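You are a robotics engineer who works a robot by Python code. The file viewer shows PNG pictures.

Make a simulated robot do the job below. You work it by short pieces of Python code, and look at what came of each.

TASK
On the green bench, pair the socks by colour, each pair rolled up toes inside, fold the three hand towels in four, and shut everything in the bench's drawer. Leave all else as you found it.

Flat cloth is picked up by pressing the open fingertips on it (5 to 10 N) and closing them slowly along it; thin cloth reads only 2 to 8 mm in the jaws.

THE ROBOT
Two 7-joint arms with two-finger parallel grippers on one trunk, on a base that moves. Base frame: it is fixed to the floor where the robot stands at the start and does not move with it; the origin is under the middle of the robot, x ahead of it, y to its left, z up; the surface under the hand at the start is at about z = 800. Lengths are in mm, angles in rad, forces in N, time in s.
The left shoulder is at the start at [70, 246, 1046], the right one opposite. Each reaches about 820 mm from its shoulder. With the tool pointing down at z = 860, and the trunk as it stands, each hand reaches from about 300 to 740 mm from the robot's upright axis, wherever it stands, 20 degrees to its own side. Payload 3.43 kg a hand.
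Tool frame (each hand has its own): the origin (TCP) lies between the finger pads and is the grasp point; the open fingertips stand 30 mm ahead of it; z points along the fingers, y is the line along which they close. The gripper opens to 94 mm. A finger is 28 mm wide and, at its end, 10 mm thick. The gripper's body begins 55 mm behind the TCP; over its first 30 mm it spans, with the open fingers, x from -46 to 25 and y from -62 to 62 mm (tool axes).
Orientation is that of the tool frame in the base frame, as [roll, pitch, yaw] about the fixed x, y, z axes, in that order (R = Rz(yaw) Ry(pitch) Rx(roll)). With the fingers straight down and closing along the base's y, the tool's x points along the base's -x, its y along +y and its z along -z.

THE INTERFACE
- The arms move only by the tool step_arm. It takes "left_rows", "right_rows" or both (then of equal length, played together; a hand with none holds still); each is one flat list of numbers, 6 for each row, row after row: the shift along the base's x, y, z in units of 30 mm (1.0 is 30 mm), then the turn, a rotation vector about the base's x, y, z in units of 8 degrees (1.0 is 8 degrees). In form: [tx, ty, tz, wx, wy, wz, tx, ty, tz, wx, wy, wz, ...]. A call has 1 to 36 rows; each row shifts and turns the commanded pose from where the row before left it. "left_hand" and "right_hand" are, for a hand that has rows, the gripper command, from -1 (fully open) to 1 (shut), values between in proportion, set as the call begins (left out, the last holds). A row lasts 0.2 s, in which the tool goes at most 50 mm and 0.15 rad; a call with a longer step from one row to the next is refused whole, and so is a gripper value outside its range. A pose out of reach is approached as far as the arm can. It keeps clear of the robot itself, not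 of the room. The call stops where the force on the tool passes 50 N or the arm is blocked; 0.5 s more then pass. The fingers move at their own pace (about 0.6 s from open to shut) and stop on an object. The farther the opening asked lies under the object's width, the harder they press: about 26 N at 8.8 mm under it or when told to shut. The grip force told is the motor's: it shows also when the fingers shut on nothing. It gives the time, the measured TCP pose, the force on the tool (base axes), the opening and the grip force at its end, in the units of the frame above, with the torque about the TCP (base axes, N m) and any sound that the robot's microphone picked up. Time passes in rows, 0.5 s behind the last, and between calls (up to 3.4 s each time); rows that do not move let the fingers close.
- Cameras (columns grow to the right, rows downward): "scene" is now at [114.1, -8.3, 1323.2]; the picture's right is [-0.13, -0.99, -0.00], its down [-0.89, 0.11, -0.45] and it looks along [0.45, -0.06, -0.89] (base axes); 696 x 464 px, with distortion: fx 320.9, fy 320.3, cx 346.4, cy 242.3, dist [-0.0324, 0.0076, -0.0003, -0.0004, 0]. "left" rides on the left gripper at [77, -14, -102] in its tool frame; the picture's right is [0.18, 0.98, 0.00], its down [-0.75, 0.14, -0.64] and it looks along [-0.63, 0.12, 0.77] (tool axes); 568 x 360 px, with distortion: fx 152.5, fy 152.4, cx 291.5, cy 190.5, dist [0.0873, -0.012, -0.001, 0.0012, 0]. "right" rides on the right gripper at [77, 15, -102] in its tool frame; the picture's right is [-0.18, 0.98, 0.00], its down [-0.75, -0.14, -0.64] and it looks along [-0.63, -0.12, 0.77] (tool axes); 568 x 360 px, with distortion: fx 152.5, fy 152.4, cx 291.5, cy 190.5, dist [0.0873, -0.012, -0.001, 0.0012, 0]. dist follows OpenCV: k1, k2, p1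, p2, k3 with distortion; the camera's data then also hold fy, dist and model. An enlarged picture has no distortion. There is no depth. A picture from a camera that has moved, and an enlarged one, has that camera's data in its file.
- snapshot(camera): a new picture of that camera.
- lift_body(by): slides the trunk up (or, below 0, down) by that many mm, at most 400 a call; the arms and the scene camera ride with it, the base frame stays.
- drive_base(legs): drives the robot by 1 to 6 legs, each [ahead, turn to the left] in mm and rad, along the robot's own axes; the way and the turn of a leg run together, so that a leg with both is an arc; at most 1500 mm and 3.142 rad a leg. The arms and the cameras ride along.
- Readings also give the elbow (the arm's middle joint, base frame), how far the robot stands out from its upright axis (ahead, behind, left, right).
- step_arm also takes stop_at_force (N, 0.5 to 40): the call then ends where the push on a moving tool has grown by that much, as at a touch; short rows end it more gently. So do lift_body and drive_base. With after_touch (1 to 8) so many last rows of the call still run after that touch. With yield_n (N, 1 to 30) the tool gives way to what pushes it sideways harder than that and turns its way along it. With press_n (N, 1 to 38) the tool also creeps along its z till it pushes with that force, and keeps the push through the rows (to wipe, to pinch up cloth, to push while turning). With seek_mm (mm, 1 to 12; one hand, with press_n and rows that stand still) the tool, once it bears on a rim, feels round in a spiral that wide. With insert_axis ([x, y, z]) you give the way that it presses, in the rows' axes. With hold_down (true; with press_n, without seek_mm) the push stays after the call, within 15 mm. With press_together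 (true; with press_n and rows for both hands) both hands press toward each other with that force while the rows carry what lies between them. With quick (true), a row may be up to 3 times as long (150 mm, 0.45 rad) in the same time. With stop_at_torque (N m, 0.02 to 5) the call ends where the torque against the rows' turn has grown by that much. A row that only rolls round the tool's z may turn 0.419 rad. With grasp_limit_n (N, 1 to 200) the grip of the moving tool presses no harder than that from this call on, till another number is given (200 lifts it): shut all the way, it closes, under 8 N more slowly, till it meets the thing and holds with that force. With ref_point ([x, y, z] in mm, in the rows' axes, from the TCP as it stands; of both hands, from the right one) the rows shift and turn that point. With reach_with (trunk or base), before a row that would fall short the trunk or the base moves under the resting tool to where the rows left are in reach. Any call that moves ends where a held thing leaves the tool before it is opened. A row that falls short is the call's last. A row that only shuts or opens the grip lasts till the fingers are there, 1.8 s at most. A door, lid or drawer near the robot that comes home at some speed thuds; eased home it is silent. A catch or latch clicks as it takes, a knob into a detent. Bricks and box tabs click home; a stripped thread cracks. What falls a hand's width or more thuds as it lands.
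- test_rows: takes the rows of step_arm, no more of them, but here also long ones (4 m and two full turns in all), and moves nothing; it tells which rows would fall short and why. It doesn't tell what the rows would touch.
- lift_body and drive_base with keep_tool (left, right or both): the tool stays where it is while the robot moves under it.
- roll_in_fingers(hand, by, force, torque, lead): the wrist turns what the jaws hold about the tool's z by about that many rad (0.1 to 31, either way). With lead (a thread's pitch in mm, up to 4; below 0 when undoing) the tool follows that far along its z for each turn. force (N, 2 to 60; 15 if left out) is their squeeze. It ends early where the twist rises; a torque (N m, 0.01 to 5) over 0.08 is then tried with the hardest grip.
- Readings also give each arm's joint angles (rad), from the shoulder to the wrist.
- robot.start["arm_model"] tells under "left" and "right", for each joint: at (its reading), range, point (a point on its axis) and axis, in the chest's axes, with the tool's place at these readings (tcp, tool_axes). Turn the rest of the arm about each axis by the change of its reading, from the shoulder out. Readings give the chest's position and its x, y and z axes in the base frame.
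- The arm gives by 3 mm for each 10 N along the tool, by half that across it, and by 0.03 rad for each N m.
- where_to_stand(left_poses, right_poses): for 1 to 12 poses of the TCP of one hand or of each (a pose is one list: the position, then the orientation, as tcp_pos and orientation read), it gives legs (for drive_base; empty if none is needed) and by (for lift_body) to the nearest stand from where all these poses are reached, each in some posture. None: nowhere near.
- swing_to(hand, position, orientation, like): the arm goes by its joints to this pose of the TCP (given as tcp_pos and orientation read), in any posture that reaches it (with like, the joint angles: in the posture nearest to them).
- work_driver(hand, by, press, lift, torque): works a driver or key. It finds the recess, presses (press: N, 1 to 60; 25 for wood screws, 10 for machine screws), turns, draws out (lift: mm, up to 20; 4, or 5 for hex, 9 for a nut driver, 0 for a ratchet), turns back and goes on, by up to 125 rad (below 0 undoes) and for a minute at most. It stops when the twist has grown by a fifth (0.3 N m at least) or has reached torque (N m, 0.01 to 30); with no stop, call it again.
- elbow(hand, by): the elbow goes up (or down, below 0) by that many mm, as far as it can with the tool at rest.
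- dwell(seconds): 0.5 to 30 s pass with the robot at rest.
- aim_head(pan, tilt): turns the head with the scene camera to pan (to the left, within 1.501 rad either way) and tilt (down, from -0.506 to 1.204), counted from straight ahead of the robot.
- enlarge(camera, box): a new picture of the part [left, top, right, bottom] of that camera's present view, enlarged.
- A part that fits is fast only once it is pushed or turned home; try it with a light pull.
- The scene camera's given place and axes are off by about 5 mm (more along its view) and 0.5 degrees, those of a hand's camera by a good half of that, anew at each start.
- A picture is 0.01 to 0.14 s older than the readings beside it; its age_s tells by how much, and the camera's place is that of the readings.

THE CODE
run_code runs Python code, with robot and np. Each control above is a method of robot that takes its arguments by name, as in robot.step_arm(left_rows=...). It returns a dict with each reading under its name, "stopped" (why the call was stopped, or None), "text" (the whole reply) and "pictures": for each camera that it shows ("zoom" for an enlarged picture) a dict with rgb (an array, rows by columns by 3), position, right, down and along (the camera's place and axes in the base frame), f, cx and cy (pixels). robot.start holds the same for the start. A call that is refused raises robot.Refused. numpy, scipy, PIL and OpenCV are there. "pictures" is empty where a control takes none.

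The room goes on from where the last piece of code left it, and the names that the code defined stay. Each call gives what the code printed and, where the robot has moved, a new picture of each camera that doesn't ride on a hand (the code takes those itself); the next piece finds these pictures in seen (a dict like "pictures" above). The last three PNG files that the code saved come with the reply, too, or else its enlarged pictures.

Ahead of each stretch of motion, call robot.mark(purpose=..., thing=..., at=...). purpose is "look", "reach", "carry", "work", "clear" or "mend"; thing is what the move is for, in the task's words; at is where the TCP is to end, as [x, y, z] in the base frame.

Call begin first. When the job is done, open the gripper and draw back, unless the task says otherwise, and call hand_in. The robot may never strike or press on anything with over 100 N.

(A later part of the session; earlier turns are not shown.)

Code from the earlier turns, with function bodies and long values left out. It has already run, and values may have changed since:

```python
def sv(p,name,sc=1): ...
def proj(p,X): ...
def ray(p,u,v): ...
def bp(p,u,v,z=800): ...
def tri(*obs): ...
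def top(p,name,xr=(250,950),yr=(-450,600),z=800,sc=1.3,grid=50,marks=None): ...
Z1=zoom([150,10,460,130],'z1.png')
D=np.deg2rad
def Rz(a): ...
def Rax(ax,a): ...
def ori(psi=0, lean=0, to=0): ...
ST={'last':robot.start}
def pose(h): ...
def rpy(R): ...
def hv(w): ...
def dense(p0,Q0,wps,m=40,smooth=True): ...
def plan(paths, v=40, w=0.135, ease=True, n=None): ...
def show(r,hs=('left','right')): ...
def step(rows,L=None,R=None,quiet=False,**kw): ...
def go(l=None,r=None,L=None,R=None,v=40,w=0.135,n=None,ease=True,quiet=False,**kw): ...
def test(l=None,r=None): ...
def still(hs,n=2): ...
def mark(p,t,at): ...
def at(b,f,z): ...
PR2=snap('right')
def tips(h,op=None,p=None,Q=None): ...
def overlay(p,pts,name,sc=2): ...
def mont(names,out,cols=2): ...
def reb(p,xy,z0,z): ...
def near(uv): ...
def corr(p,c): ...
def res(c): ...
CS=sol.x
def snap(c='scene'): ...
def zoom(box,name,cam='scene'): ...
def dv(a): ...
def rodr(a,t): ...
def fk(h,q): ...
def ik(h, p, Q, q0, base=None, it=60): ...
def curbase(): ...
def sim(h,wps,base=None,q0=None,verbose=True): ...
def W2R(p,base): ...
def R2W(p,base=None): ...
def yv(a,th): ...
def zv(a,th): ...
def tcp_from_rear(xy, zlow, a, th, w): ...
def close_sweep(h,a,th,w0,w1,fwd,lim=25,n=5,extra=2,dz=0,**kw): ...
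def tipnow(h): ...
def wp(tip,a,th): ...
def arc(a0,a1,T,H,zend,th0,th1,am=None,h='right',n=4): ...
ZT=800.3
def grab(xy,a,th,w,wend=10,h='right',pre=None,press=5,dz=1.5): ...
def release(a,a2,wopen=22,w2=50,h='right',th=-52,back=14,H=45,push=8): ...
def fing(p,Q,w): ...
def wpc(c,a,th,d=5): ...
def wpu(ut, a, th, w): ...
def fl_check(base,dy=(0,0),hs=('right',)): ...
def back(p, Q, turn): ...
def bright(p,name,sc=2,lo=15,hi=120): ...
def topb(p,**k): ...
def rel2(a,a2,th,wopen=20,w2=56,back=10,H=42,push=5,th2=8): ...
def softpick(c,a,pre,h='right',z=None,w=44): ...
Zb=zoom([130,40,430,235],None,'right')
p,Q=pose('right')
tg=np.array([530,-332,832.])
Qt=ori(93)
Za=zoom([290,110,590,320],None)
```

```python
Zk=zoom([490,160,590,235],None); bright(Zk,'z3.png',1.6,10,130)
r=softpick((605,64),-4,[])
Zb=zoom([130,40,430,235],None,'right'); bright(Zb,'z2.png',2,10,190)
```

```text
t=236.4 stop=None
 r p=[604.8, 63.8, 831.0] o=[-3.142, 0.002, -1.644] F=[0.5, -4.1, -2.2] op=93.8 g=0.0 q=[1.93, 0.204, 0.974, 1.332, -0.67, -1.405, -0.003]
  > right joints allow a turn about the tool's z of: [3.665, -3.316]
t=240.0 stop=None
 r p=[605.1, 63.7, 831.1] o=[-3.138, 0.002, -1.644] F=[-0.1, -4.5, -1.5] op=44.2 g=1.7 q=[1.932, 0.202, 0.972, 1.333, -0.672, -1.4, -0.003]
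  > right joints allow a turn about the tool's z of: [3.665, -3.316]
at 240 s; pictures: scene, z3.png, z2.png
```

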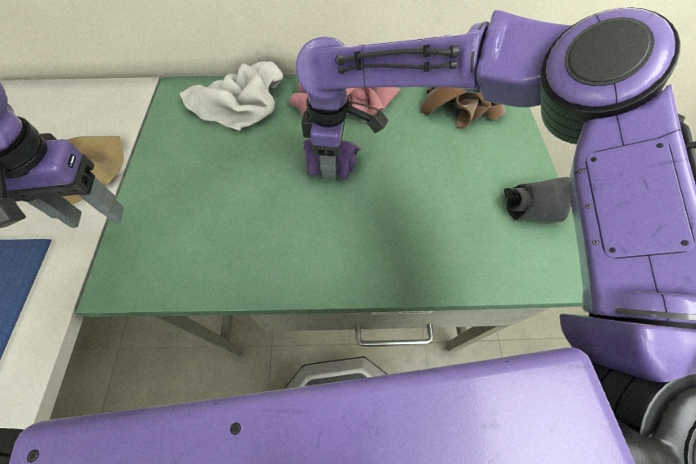

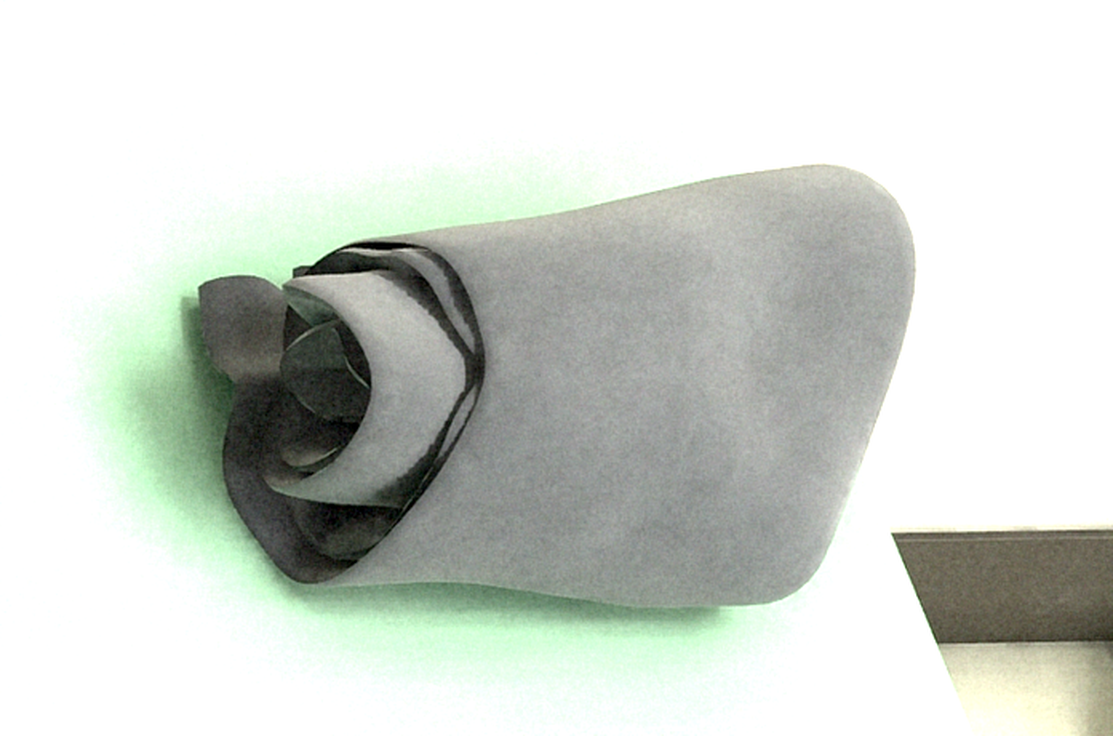

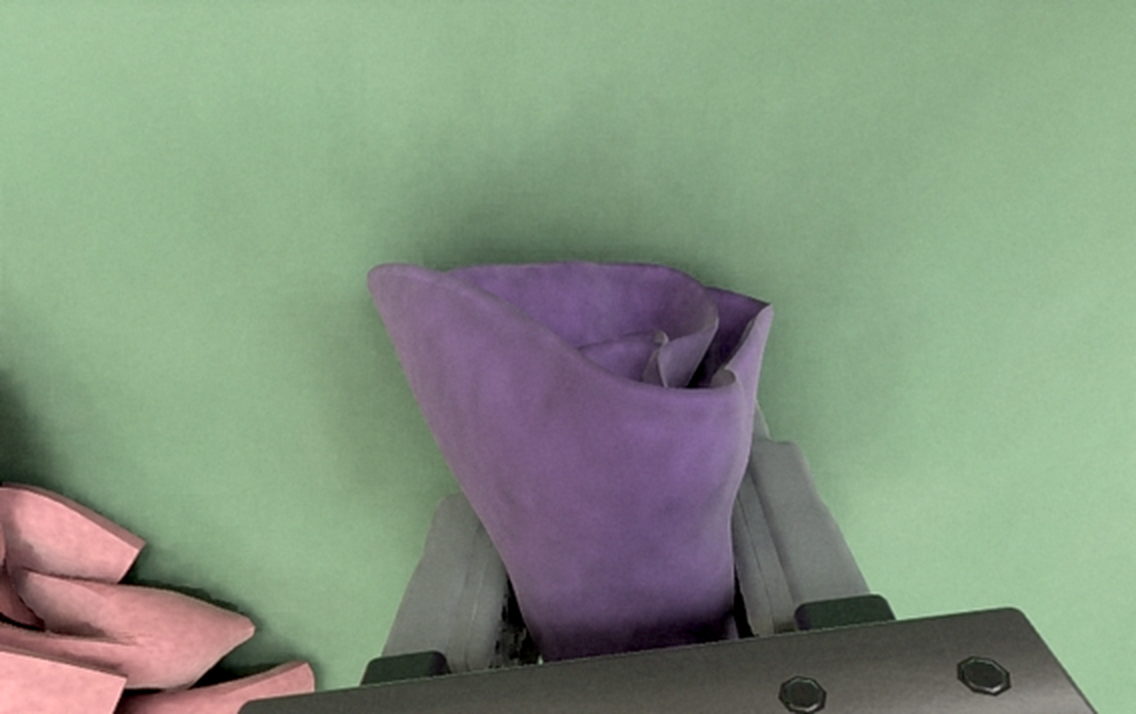

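```python
p,Q=pose('right')
tg=np.array([412,-335,833.]); Qt=ori(93)
W=[(p+[-8,-10,9],Q),([490,-130,841],ori(90)),(tg+[6,10,7],Qt),(tg,Qt)]
t=test(r=W)
mark('carry','purple sock roll',tg)
r=go(r=W,v=32)
mark('clear','purple sock roll',tg+[0,0,100])
r=step(still(('right',),2),R=94,quiet=True)
r=go(r=[(tg+[0,3,75],Qt),([470,-300,960],ori(60))],v=38)
Zk=zoom([490,160,620,290],None); bright(Zk,'z3.png',1.6,10,170)
Zw=zoom([170,45,300,140],'z1.png'); Zp=zoom([280,45,410,135],'z2.png')
```

```text
every row is in reach
t=243.7 stop=None
 r p=[412.3, -334.5, 833.2] o=[-3.14, 0.0, -1.518] F=[1.3, -3.3, -1.0] op=43.9 g=1.3 q=[2.412, 2.147, 0.819, 2.417, -0.946, -2.4, -0.148]
  > right joints allow a turn about the tool's z of: [3.316, -3.142]
t=247.0 stop=None
 r p=[470.4, -300.4, 960.0] o=[-3.138, 0.0, -2.096] F=[0.0, -2.9, -1.4] op=94.0 g=0.2 q=[2.166, 1.628, 1.321, 2.201, -0.497, -2.377, 0.623]
  > right joints allow a turn about the tool's z of: [2.269, -3.665]
at 247 s; pictures: scene, z3.png, z1.png, z2.png
```

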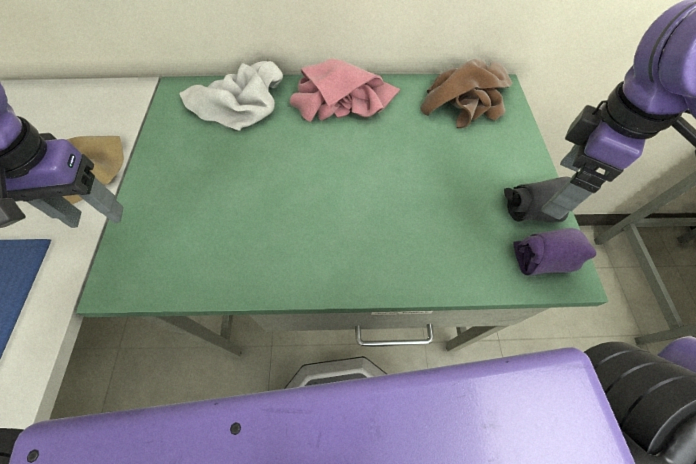

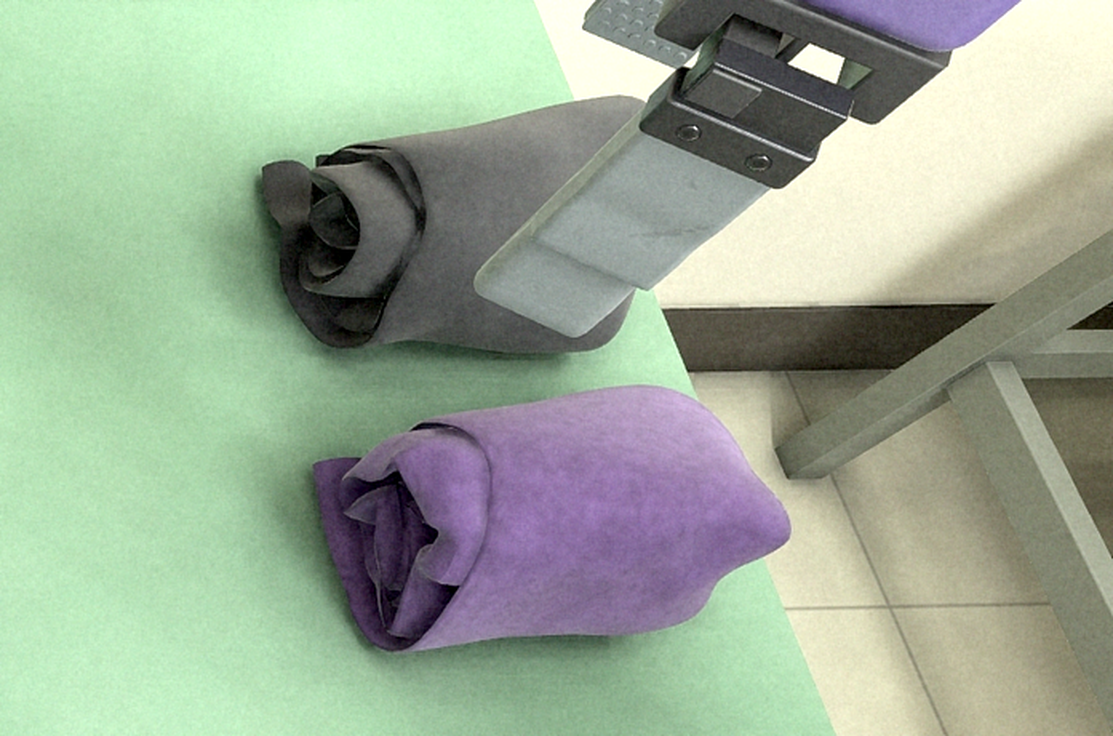

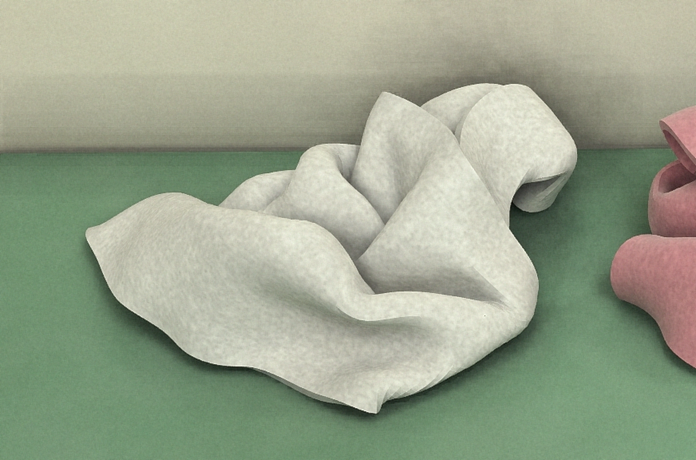

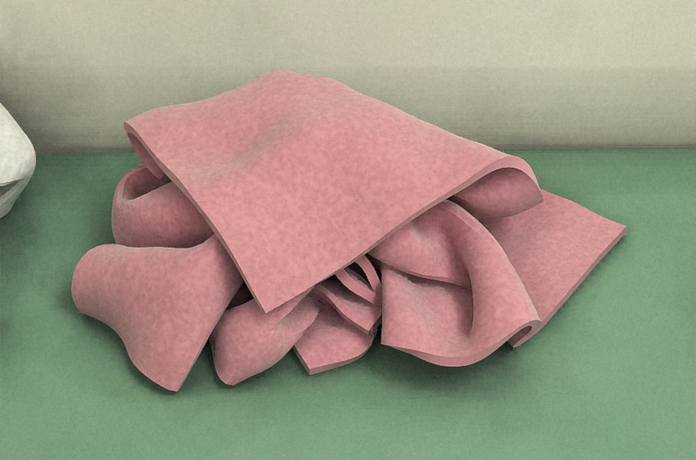

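```python
def big(p,name,sc=2): sv(p,name,sc)
Zw=zoom([175,55,290,135],None); big(Zw,'z1.png')
Zp=zoom([286,53,402,128],None); big(Zp,'z2.png')
Zn=zoom([410,52,525,132],None); big(Zn,'z3.png')
```

```text
at 247 s; pictures: z1.png, z2.png, z3.png
```

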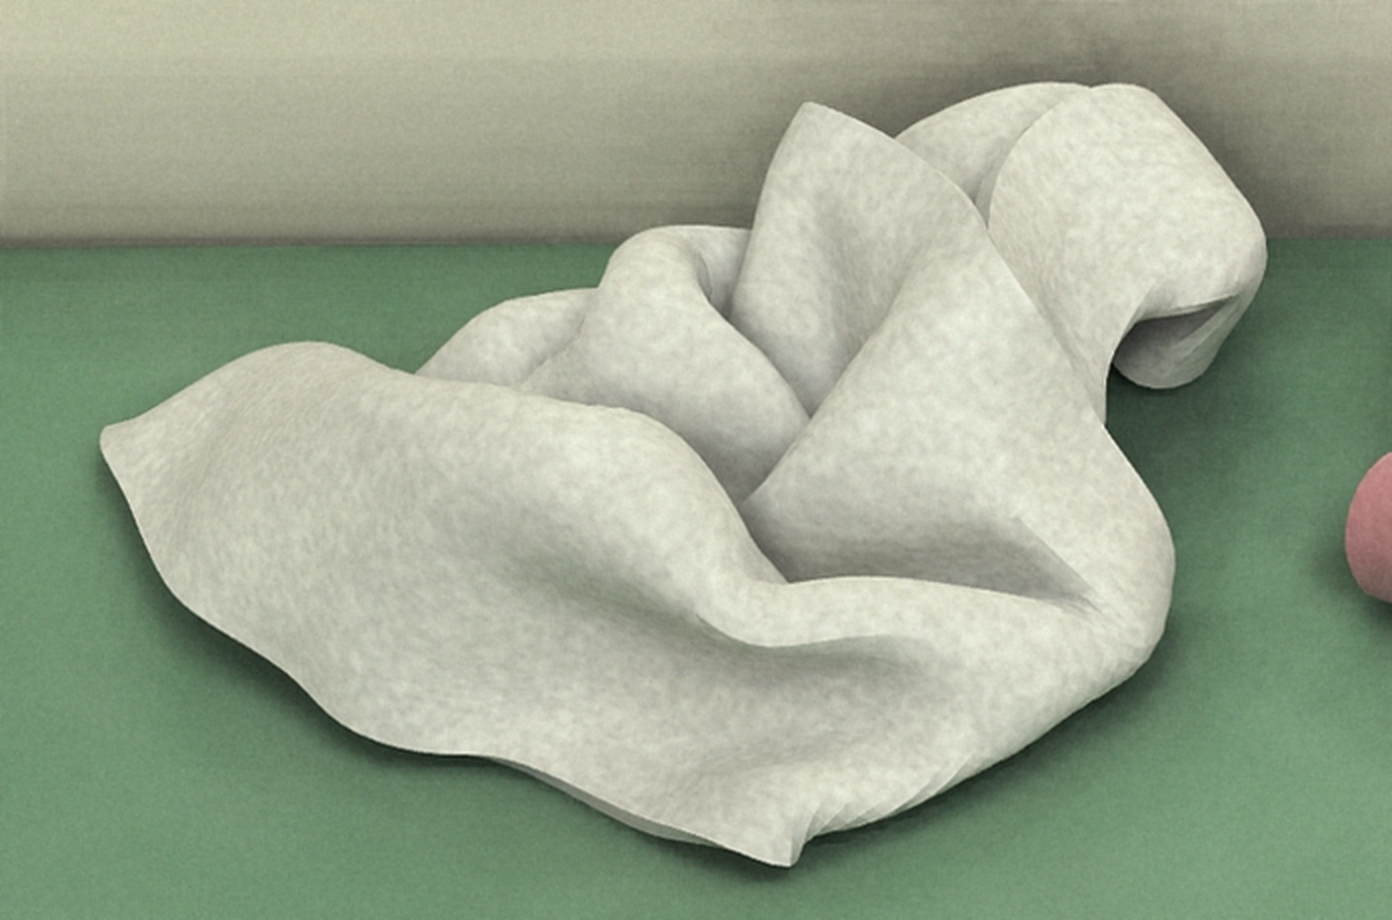

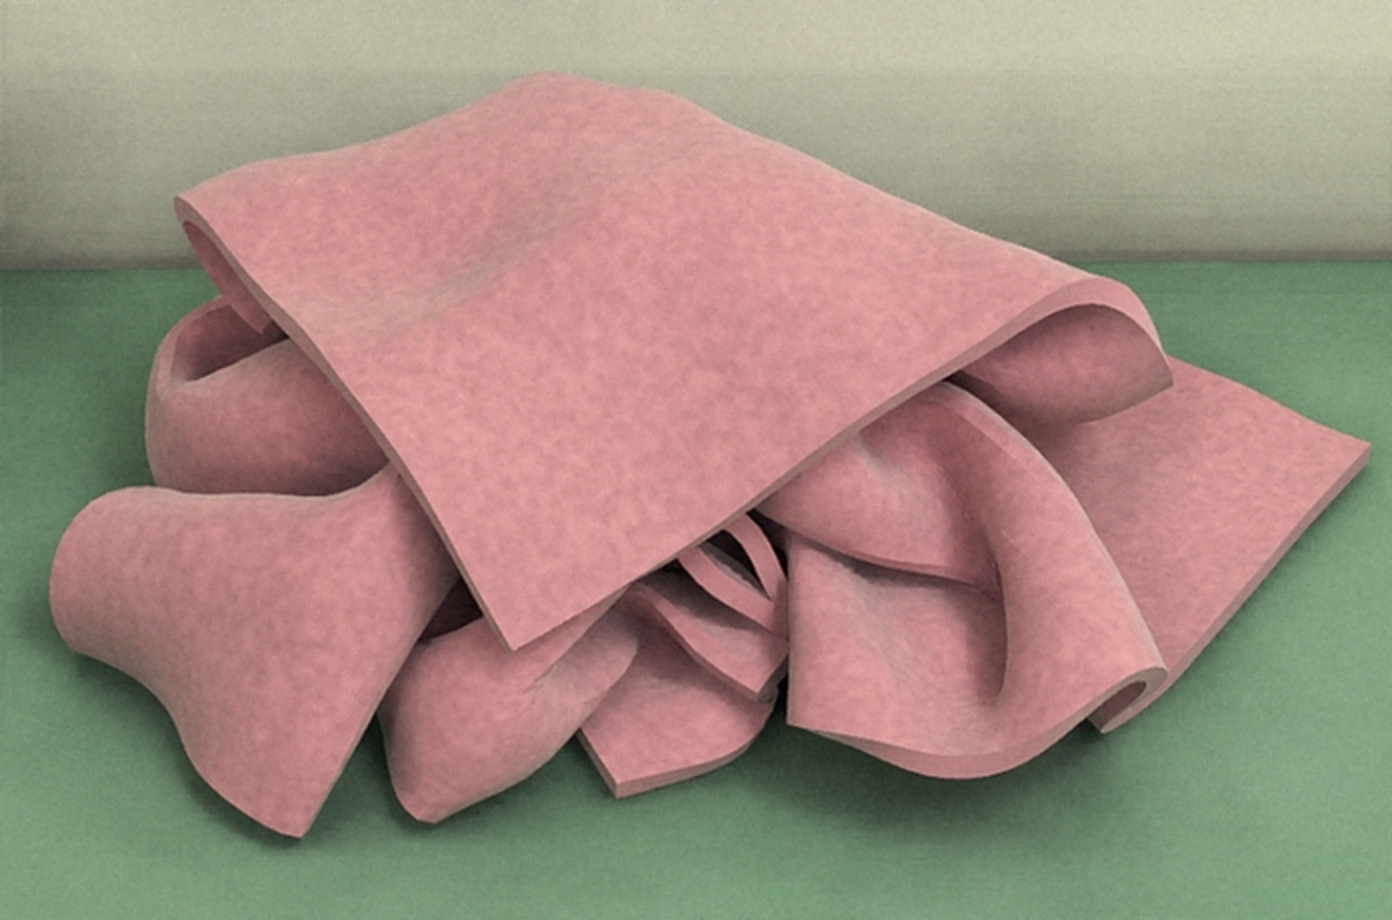

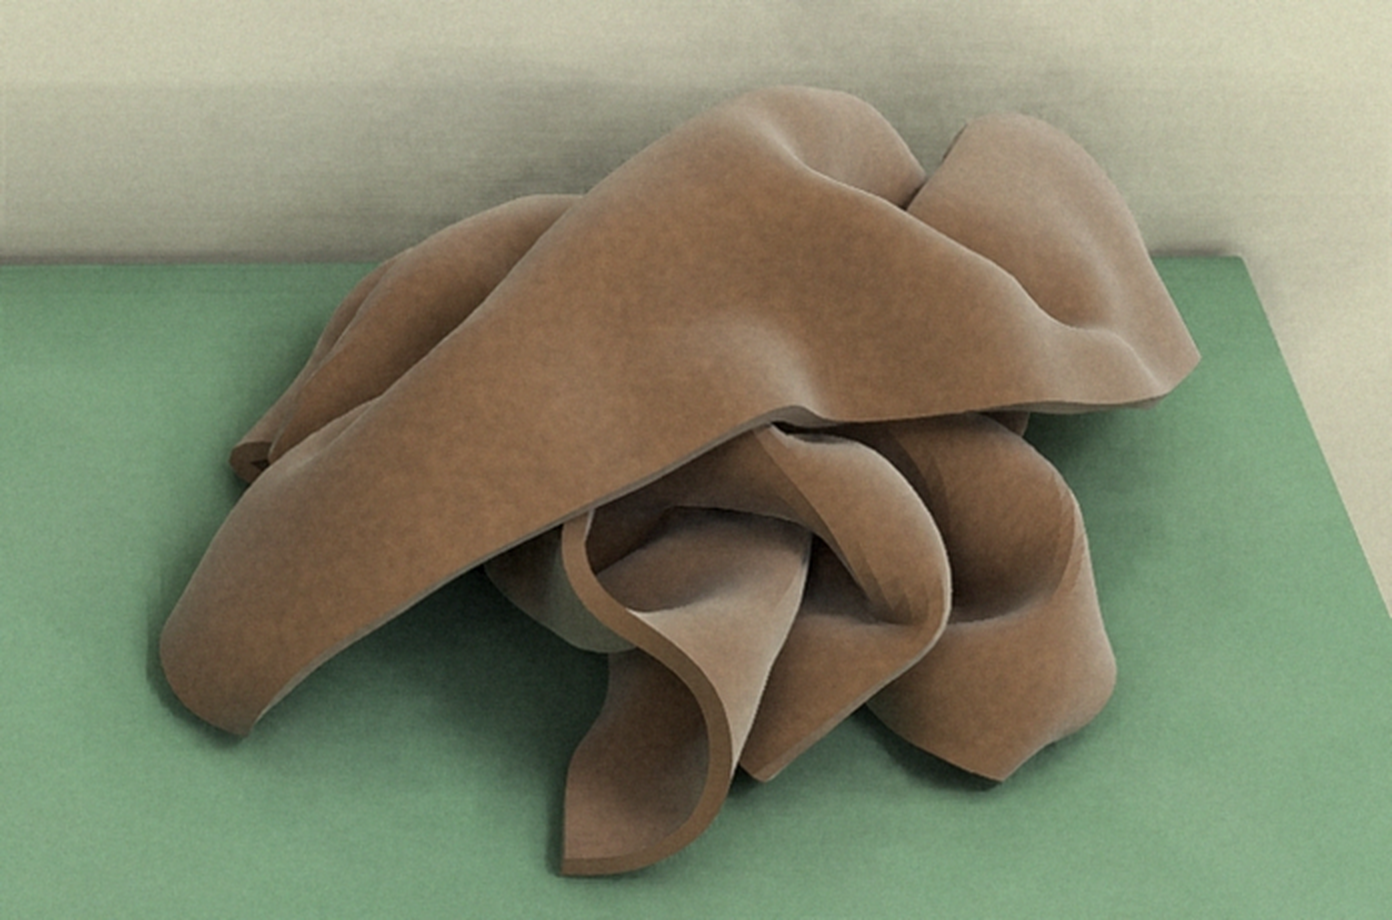

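```python
for n,uv,zs in (('C1',(512,648),(830,850)),('C2',(1368,445),(804,810)),('C3',(618,790),(804,810)),('C4',(788,722),(810,830)),('curl',(1165,670),(820,835)),('c2hem',(1105,728),(804,810)),('c2hem2',(1170,358),(804,810))):
    print(n,[bp(Zp,uv[0]/2,uv[1]/2,z).round() for z in zs])
print('wall',bp(Zp,10,134,800),bp(Zp,690,129,800))
Z1c=corr(Z1,CS)
print('C1',tri((Zp,256,324),(Z1c,267.5,227)),'C4',tri((Zp,394,361),(Z1c,317.5,239)),'C2',tri((Zp,684,222.5),(Z1c,418.5,177.5)))
bright(PR2,'r.png',2,0,255)
overlay(PR2,np.array([bp(Zp,394,361,z) for z in range(800,860,10)]+[bp(Zp,256,324,z) for z in range(800,880,10)]),'r.png',2.5)
```

```text
C1 [array([748.,  77., 830.]), array([724.,  75., 850.])]
C2 [array([847., -88., 804.]), array([839., -86., 810.])]
C3 [array([742.,  58., 804.]), array([735.,  57., 810.])]
C4 [array([755.,  26., 810.]), array([732.,  26., 830.])]
curl [array([761., -44., 820.]), array([743., -42., 835.])]
c2hem [array([764., -34., 804.]), array([757., -34., 810.])]
c2hem2 [array([872., -48., 804.]), array([864., -47., 810.])]
wall [892.86170615 190.1618906  800.        ] [911.80973025 -93.26770195 800.        ]
C1 (array([745.75250383,  75.73066461, 833.30000909]), [1.4657522905334288, 1.4657522905334286]) C4 (array([746.23481593,  26.79002449, 816.54901917]), [0.9720406048300516, 0.9720406048300145]) C2 (array([855.01463518, -89.13150799, 798.83148153]), [0.4869846678919556, 0.48698466789196787])
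at 247 s; pictures: r.png
```

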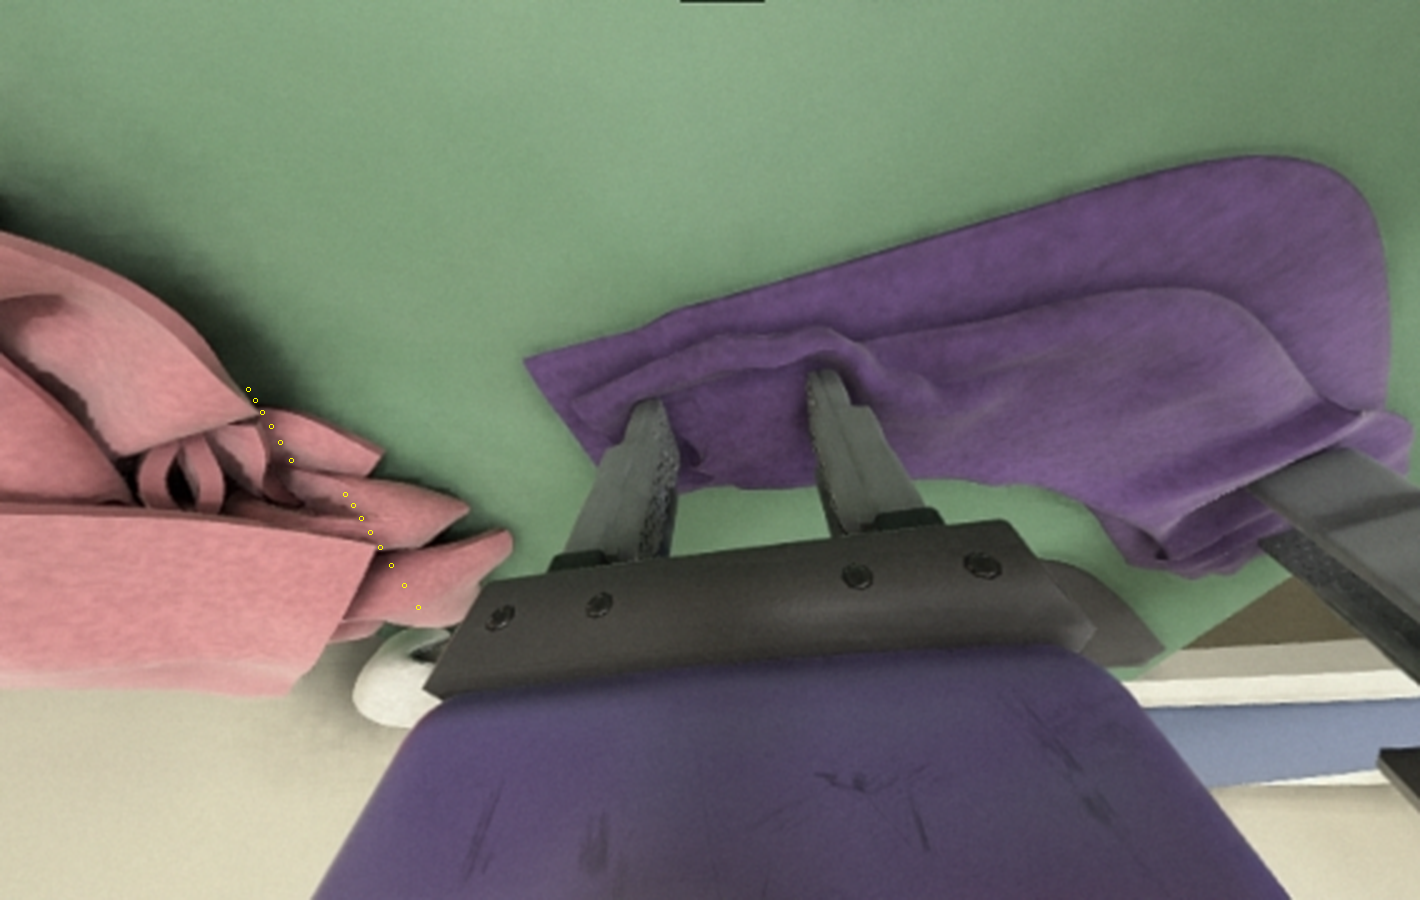

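```python
mark('reach','pink towel',[830,-80,880])
r=robot.drive_base(legs=[[60,float(D(-6.2))]]); ST['last']=r; show(r); print(curbase(),r['stands out'])
def flat(a,th,cam=1): return ori(a+90*cam,th,a)   # cam=+1: camera to the right of the approach, -1: to the left
def tcp_low(xy,zlow,a,th,w): return tcp_from_rear(xy,zlow,a,th,w)
aL=-28; QL=flat(aL,52,-1); gL=tcp_low((706,44),812,aL,52,34); print(gL)
QR=ori(8,20,8); gR=np.array([828,-77,885.])
wl=[([520,300,945],ori(-40,15,-30)),([620,130,900],ori(-100,42,-28)),(gL,QL)]
wr=[([620,-280,965],ori(40,8,8)),([770,-150,940],ori(15,20,8)),(gR,QR)]
t=test(l=wl,r=wr)
```

```text
t=248.8 stop=None
 l p=[499.3, 367.2, 939.4] o=[-3.142, -0.002, -3.072] F=[1.0, 0.0, 0.0] op=52.2 g=0.1 q=[2.368, 1.337, 0.969, 2.112, -0.667, -2.011, 1.401]
 r p=[493.6, -336.6, 959.6] o=[-3.14, 0.002, -2.201] F=[-0.1, -2.9, -1.2] op=94.0 g=0.0 q=[2.168, 1.632, 1.321, 2.204, -0.497, -2.377, 0.621]
(107.9, 19.7, np.float64(3.666929888837269), 1046.6) [470.0, 270.0, 590.0, 600.0]
[694.36797996  50.18485477 851.74613461]
every row is in reach
at 249 s; pictures: scene
```

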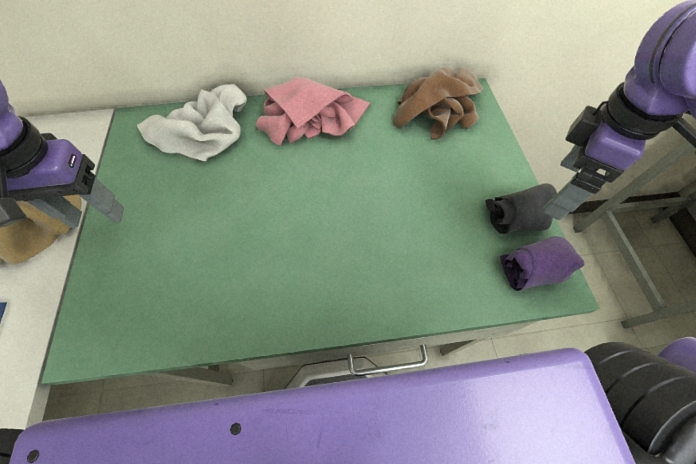

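```python
Zw2=zoom([130,78,255,168],None); Zp2=zoom([250,70,376,152],None); Zn2=zoom([380,62,500,146],None)
r=go(l=wl,r=wr,L=34,R=50,v=36,grasp_limit_n=200)
PLa=snap('left'); PRa=snap('right'); sv(PLa,'l.png',2); sv(PRa,'r.png',2); big(Zp2,'z1.png')
```

```text
t=253.3 stop=None
 l p=[693.0, 49.6, 852.3] o=[2.237, 0.0, 1.079] F=[1.4, -3.0, 5.5] op=34.2 g=0.1 q=[1.71, 0.517, 1.203, 1.808, -2.208, -0.82, -0.105]
 r p=[827.0, -76.7, 885.3] o=[3.142, 0.347, -3.0] F=[-1.2, -0.6, -0.5] op=50.4 g=0.0 q=[1.731, 0.305, 1.297, 0.916, -1.089, -1.403, 0.942]
  > left joints allow a turn about the tool's z of: [4.014, -3.84] | right joints allow a turn about the tool's z of: [2.094, -4.014]
at 253 s; pictures: scene, l.png, r.png, z1.png
```

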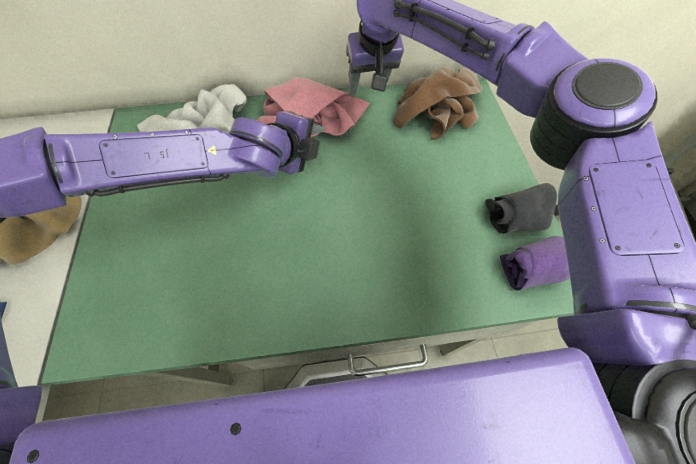

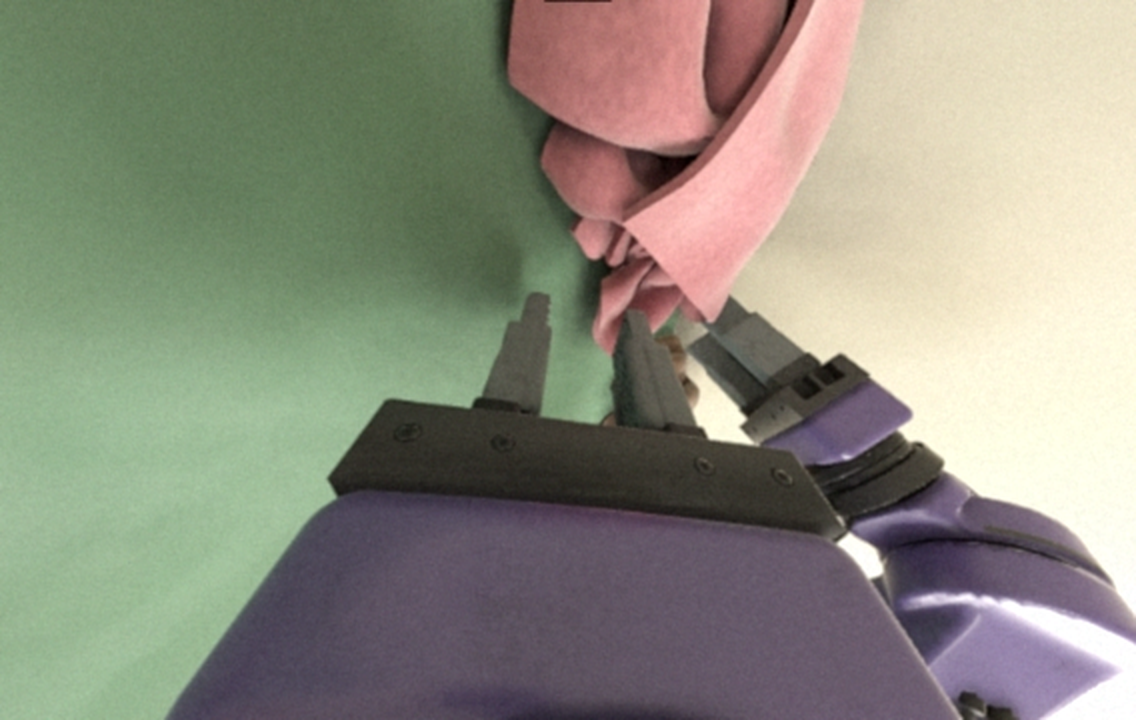

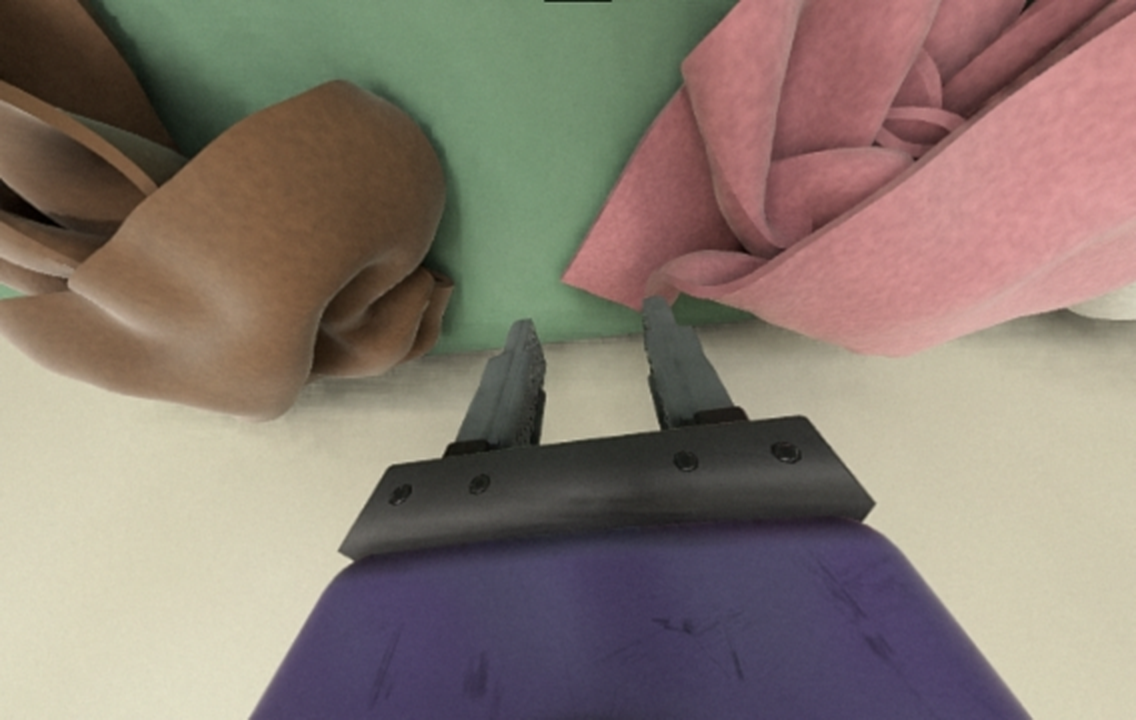

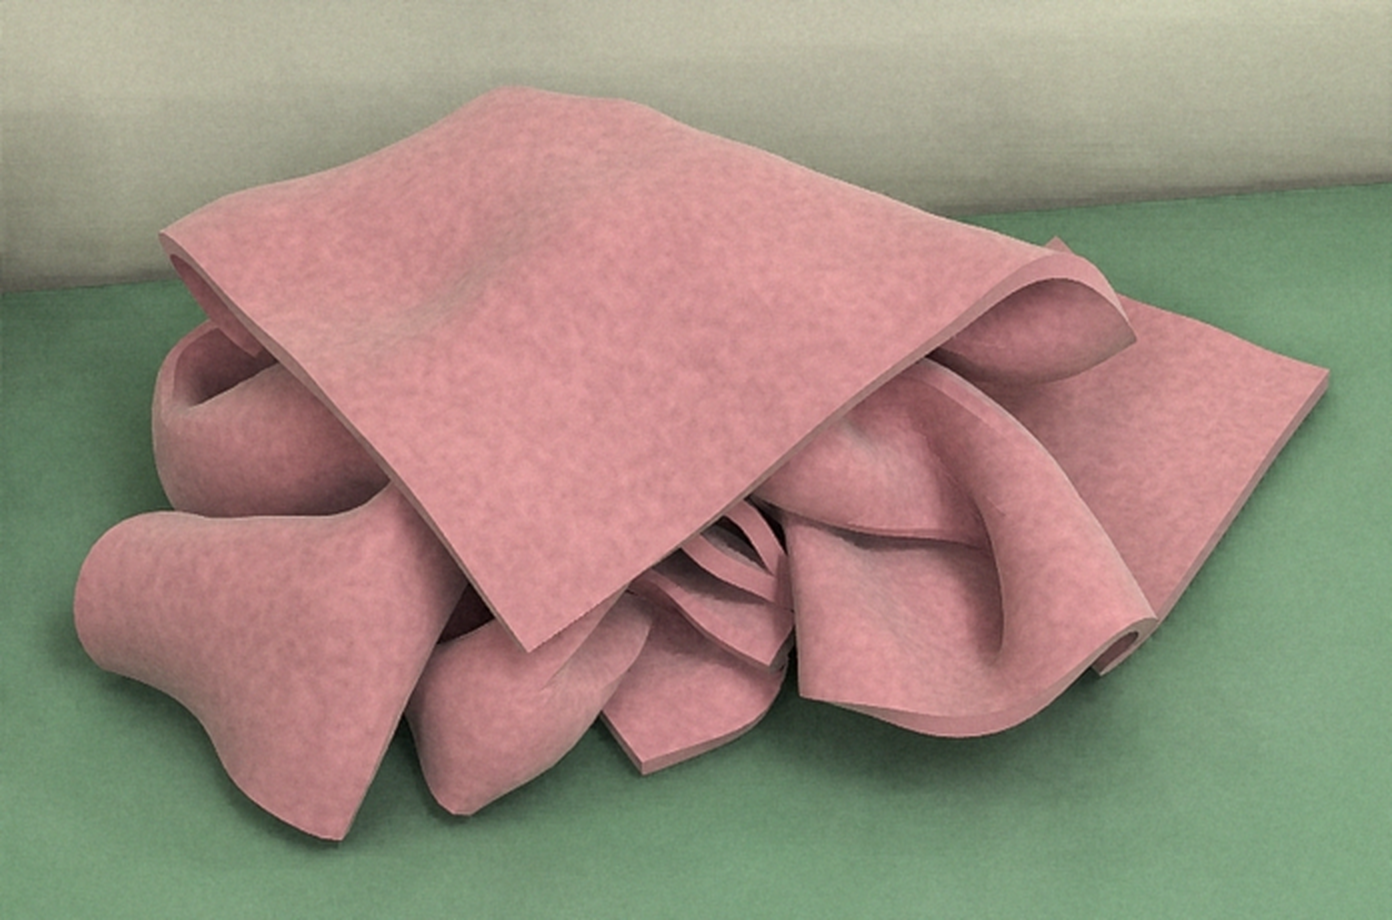

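```python
print(ST['last']['left_torque'])
ZL=zoom([255,90,375,190],None,'left'); big(ZL,'z1.png')
ZR=zoom([265,0,500,175],None,'right'); big(ZR,'z2.png')
print('C2',tri((Zp2,664,185),(PRa,281,140.5)))
```

```text
[0.42, 0.75, 0.26]
C2 (array([856.1175126 , -87.74409023, 798.40132815]), [2.0272771743330917, 2.0272771743330438])
at 253 s; pictures: z1.png, z2.png
```

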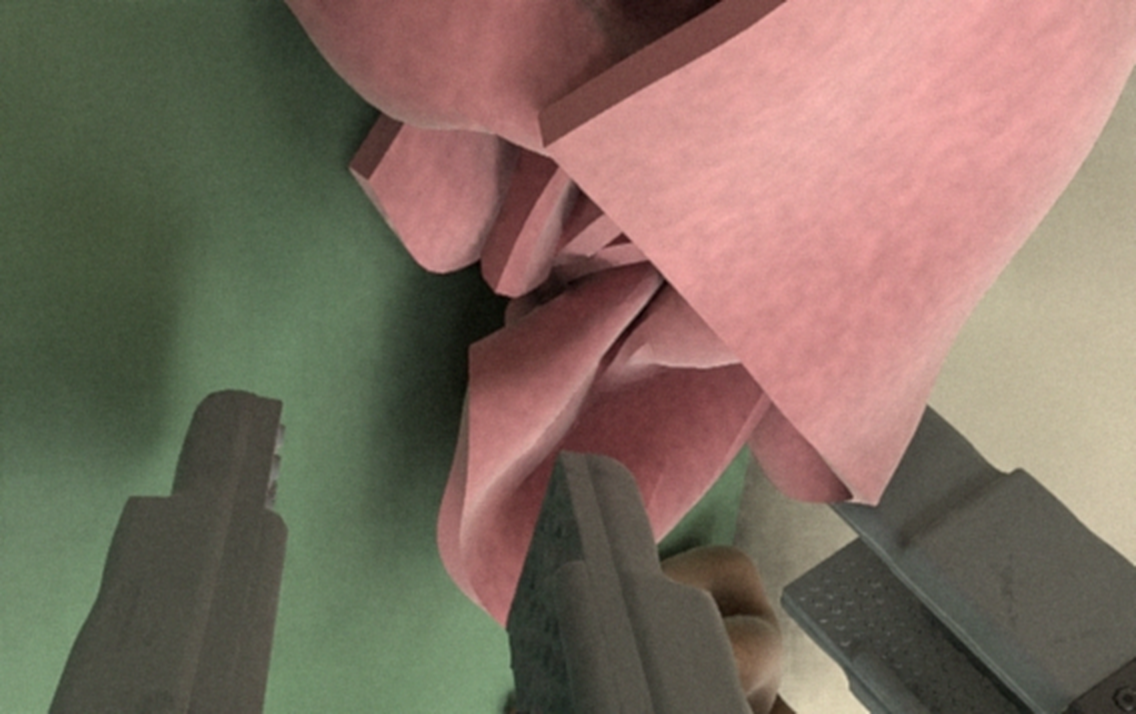

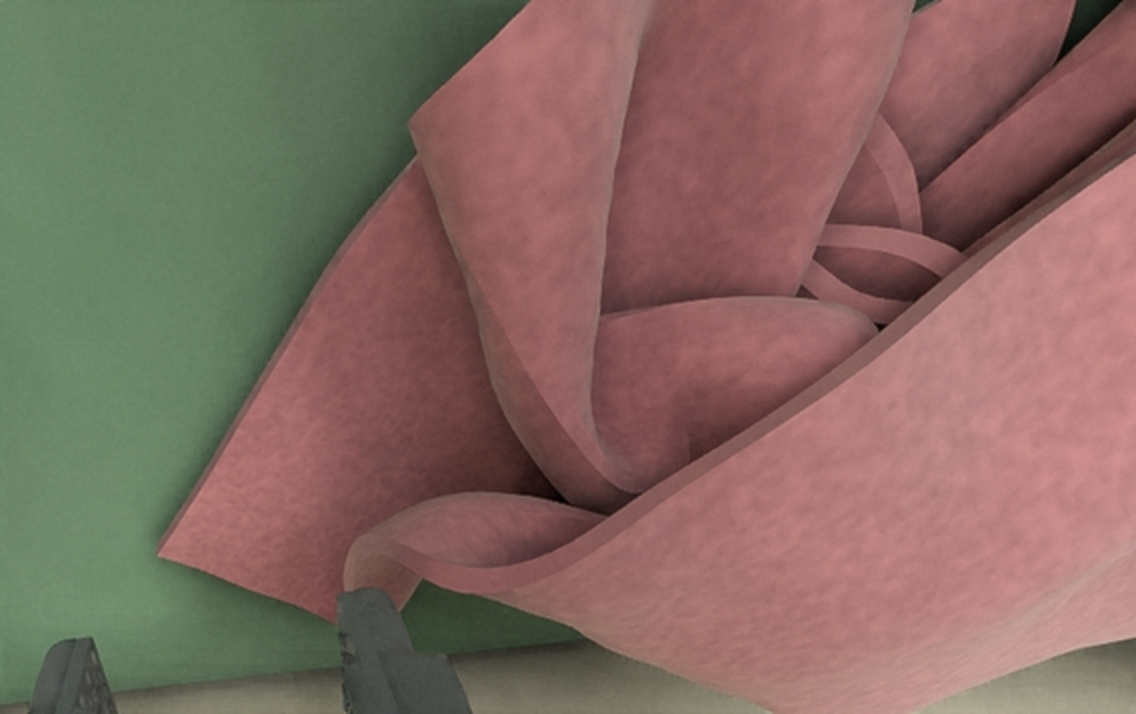

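```python
print('C1',tri((Zp2,263.5,325.5),(ZL,273.5,73.5)))
print('C3',tri((Zp2,322,381),(ZL,184,90)))
print('C4',tri((Zp2,400,348),(ZL,235,173.5)))
print('C1 hem kink',tri((Zp2,568,170),(ZR,173,282)))
# hem directions at C1 by two views
def epi(pa,uva,pb,zs): return [(z,bp(pa,*uva,z).round(),(proj(pb,bp(pa,*uva,z))*2).round()) for z in zs]
print(epi(Zp2,(205,252),ZL,(835,845,855,865)))
print(epi(Zp2,(340,270),ZL,(835,845,855,865)))
print('C2',bp(Zp2,664,185,804),bp(ZR,80,277,804),bp(ZR,170,125,804),bp(ZR,165,310,804))
```

```text
C1 (array([744.18228634,  76.62213979, 834.81930702]), [1.5875230887195468, 1.5875230887193654])
C3 (array([748.59237405,  57.48540173, 801.38371792]), [1.4969807752456543, 1.4969807752456683])
C4 (array([755.1113027 ,  26.09734586, 810.99124802]), [1.8375670447616808, 1.8375670447616947])
C1 hem kink (array([828.83551245, -43.54225126, 832.79372824]), [3.8076943237802765, 3.807694323780228])
[(835, array([782.,  99., 835.]), array([ 743., -250.])), (845, array([770.,  97., 845.]), array([ 768., -155.])), (855, array([759.,  95., 855.]), array([795., -50.])), (865, array([747.,  94., 865.]), array([826.,  67.]))]
[(835, array([769.,  47., 835.]), array([644., 239.])), (845, array([758.,  46., 845.]), array([660., 319.])), (855, array([747.,  46., 855.]), array([677., 406.])), (865, array([735.,  45., 865.]), array([697., 502.]))]
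C2 [847.74603057 -88.24929194 804.        ] [852.16183426 -85.7495806  804.        ] [781.96377464 -44.9648801  804.        ] [883.51084979 -34.22783718 804.        ]
at 253 s; pictures: none, as the robot has not moved
```

```python
def tcp_tip(tip,a,th,w): return np.array(tip,float)+yv(a,th)*w/2-30*zv(a,th)   # from the lower finger's inner tip
aL=-14; th=67; QL=flat(aL,th,-1)
W=[(tcp_tip((716,72,824),-20,62,42),flat(-20,62,-1)),(tcp_tip((738,78,825),aL,th,42),QL),(tcp_tip((765,71,828),aL,th,42),QL)]
t=test(l=W)
if 'every row' in t['text']:
    mark('reach','pink towel, corner',W[-1][0])
    r=go(l=W,L=42,v=14)
    big(zoom([235,90,375,200],None,'left'),'z1.png',1.5)
    r=step(still(('left',),4),L=0)
    big(zoom([235,90,375,200],None,'left'),'z2.png',1.5)
```

```text
every row is in reach
t=255.2 stop=None
 l p=[746.9, 76.5, 859.0] o=[1.967, -0.002, 1.332] F=[0.6, -2.4, 6.5] op=42.2 g=0.0 q=[1.536, 0.497, 1.293, 1.705, -2.662, -1.016, 0.318]
  > left joints allow a turn about the tool's z of: [3.316, -3.665]
t=257.1 stop=None
 l p=[747.2, 76.2, 858.4] o=[1.967, -0.002, 1.33] F=[1.0, -2.6, 6.5] op=7.2 g=19.1 q=[1.536, 0.496, 1.293, 1.703, -2.662, -1.014, 0.318]
  > left joints allow a turn about the tool's z of: [3.316, -3.665]
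at 257 s; pictures: scene, z1.png, z2.png
```

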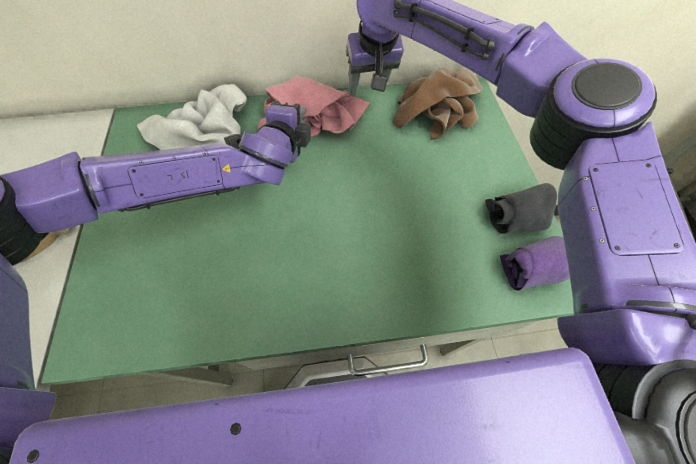

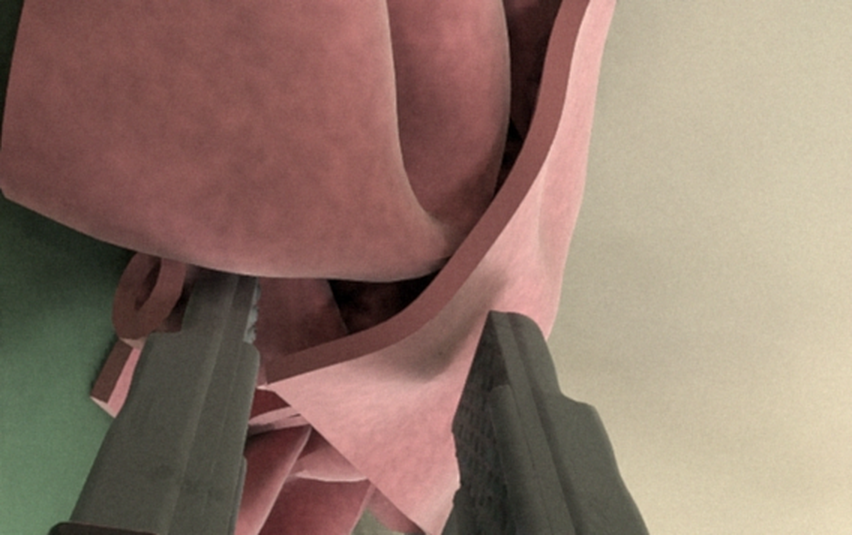

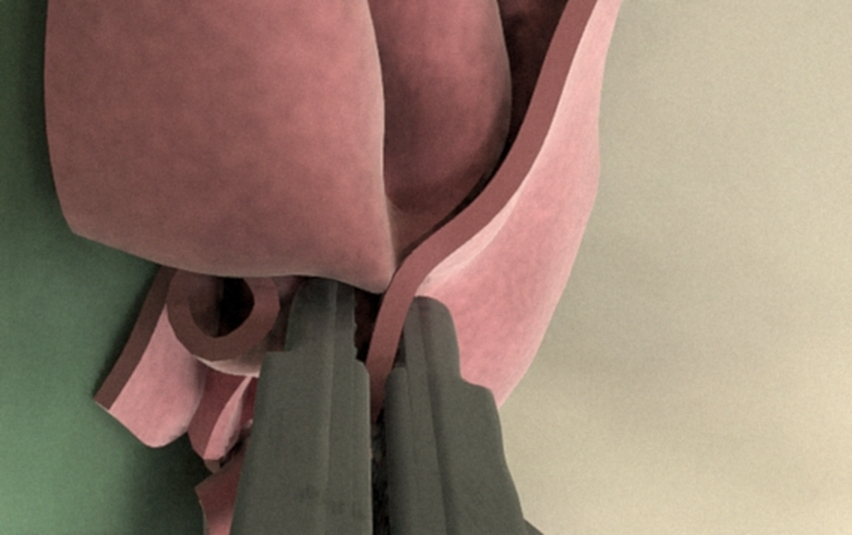

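```python
p,Q=pose('left')
mark('carry','pink towel, corner',p+[-40,60,100])
W=[(p+[-12,8,40],Q),(p+[-35,55,100],flat(-25,58,-1))]
t=test(l=W)
r=go(l=W,v=22)
big(zoom([200,60,420,220],None,'left'),'z1.png',1.8); sv(snap('right'),'r.png',2); Za=zoom([215,30,400,170],None); big(Za,'z2.png')
```

```text
every row is in reach
t=259.1 stop=None
 l p=[711.9, 131.5, 958.0] o=[2.131, 0.007, 1.133] F=[1.2, -3.2, 5.8] op=6.2 g=17.1 q=[1.908, 0.773, 1.229, 1.908, -2.03, -0.761, -0.3]
  > left joints allow a turn about the tool's z of: [3.84, -3.491]
at 260 s; pictures: scene, z1.png, r.png, z2.png
```

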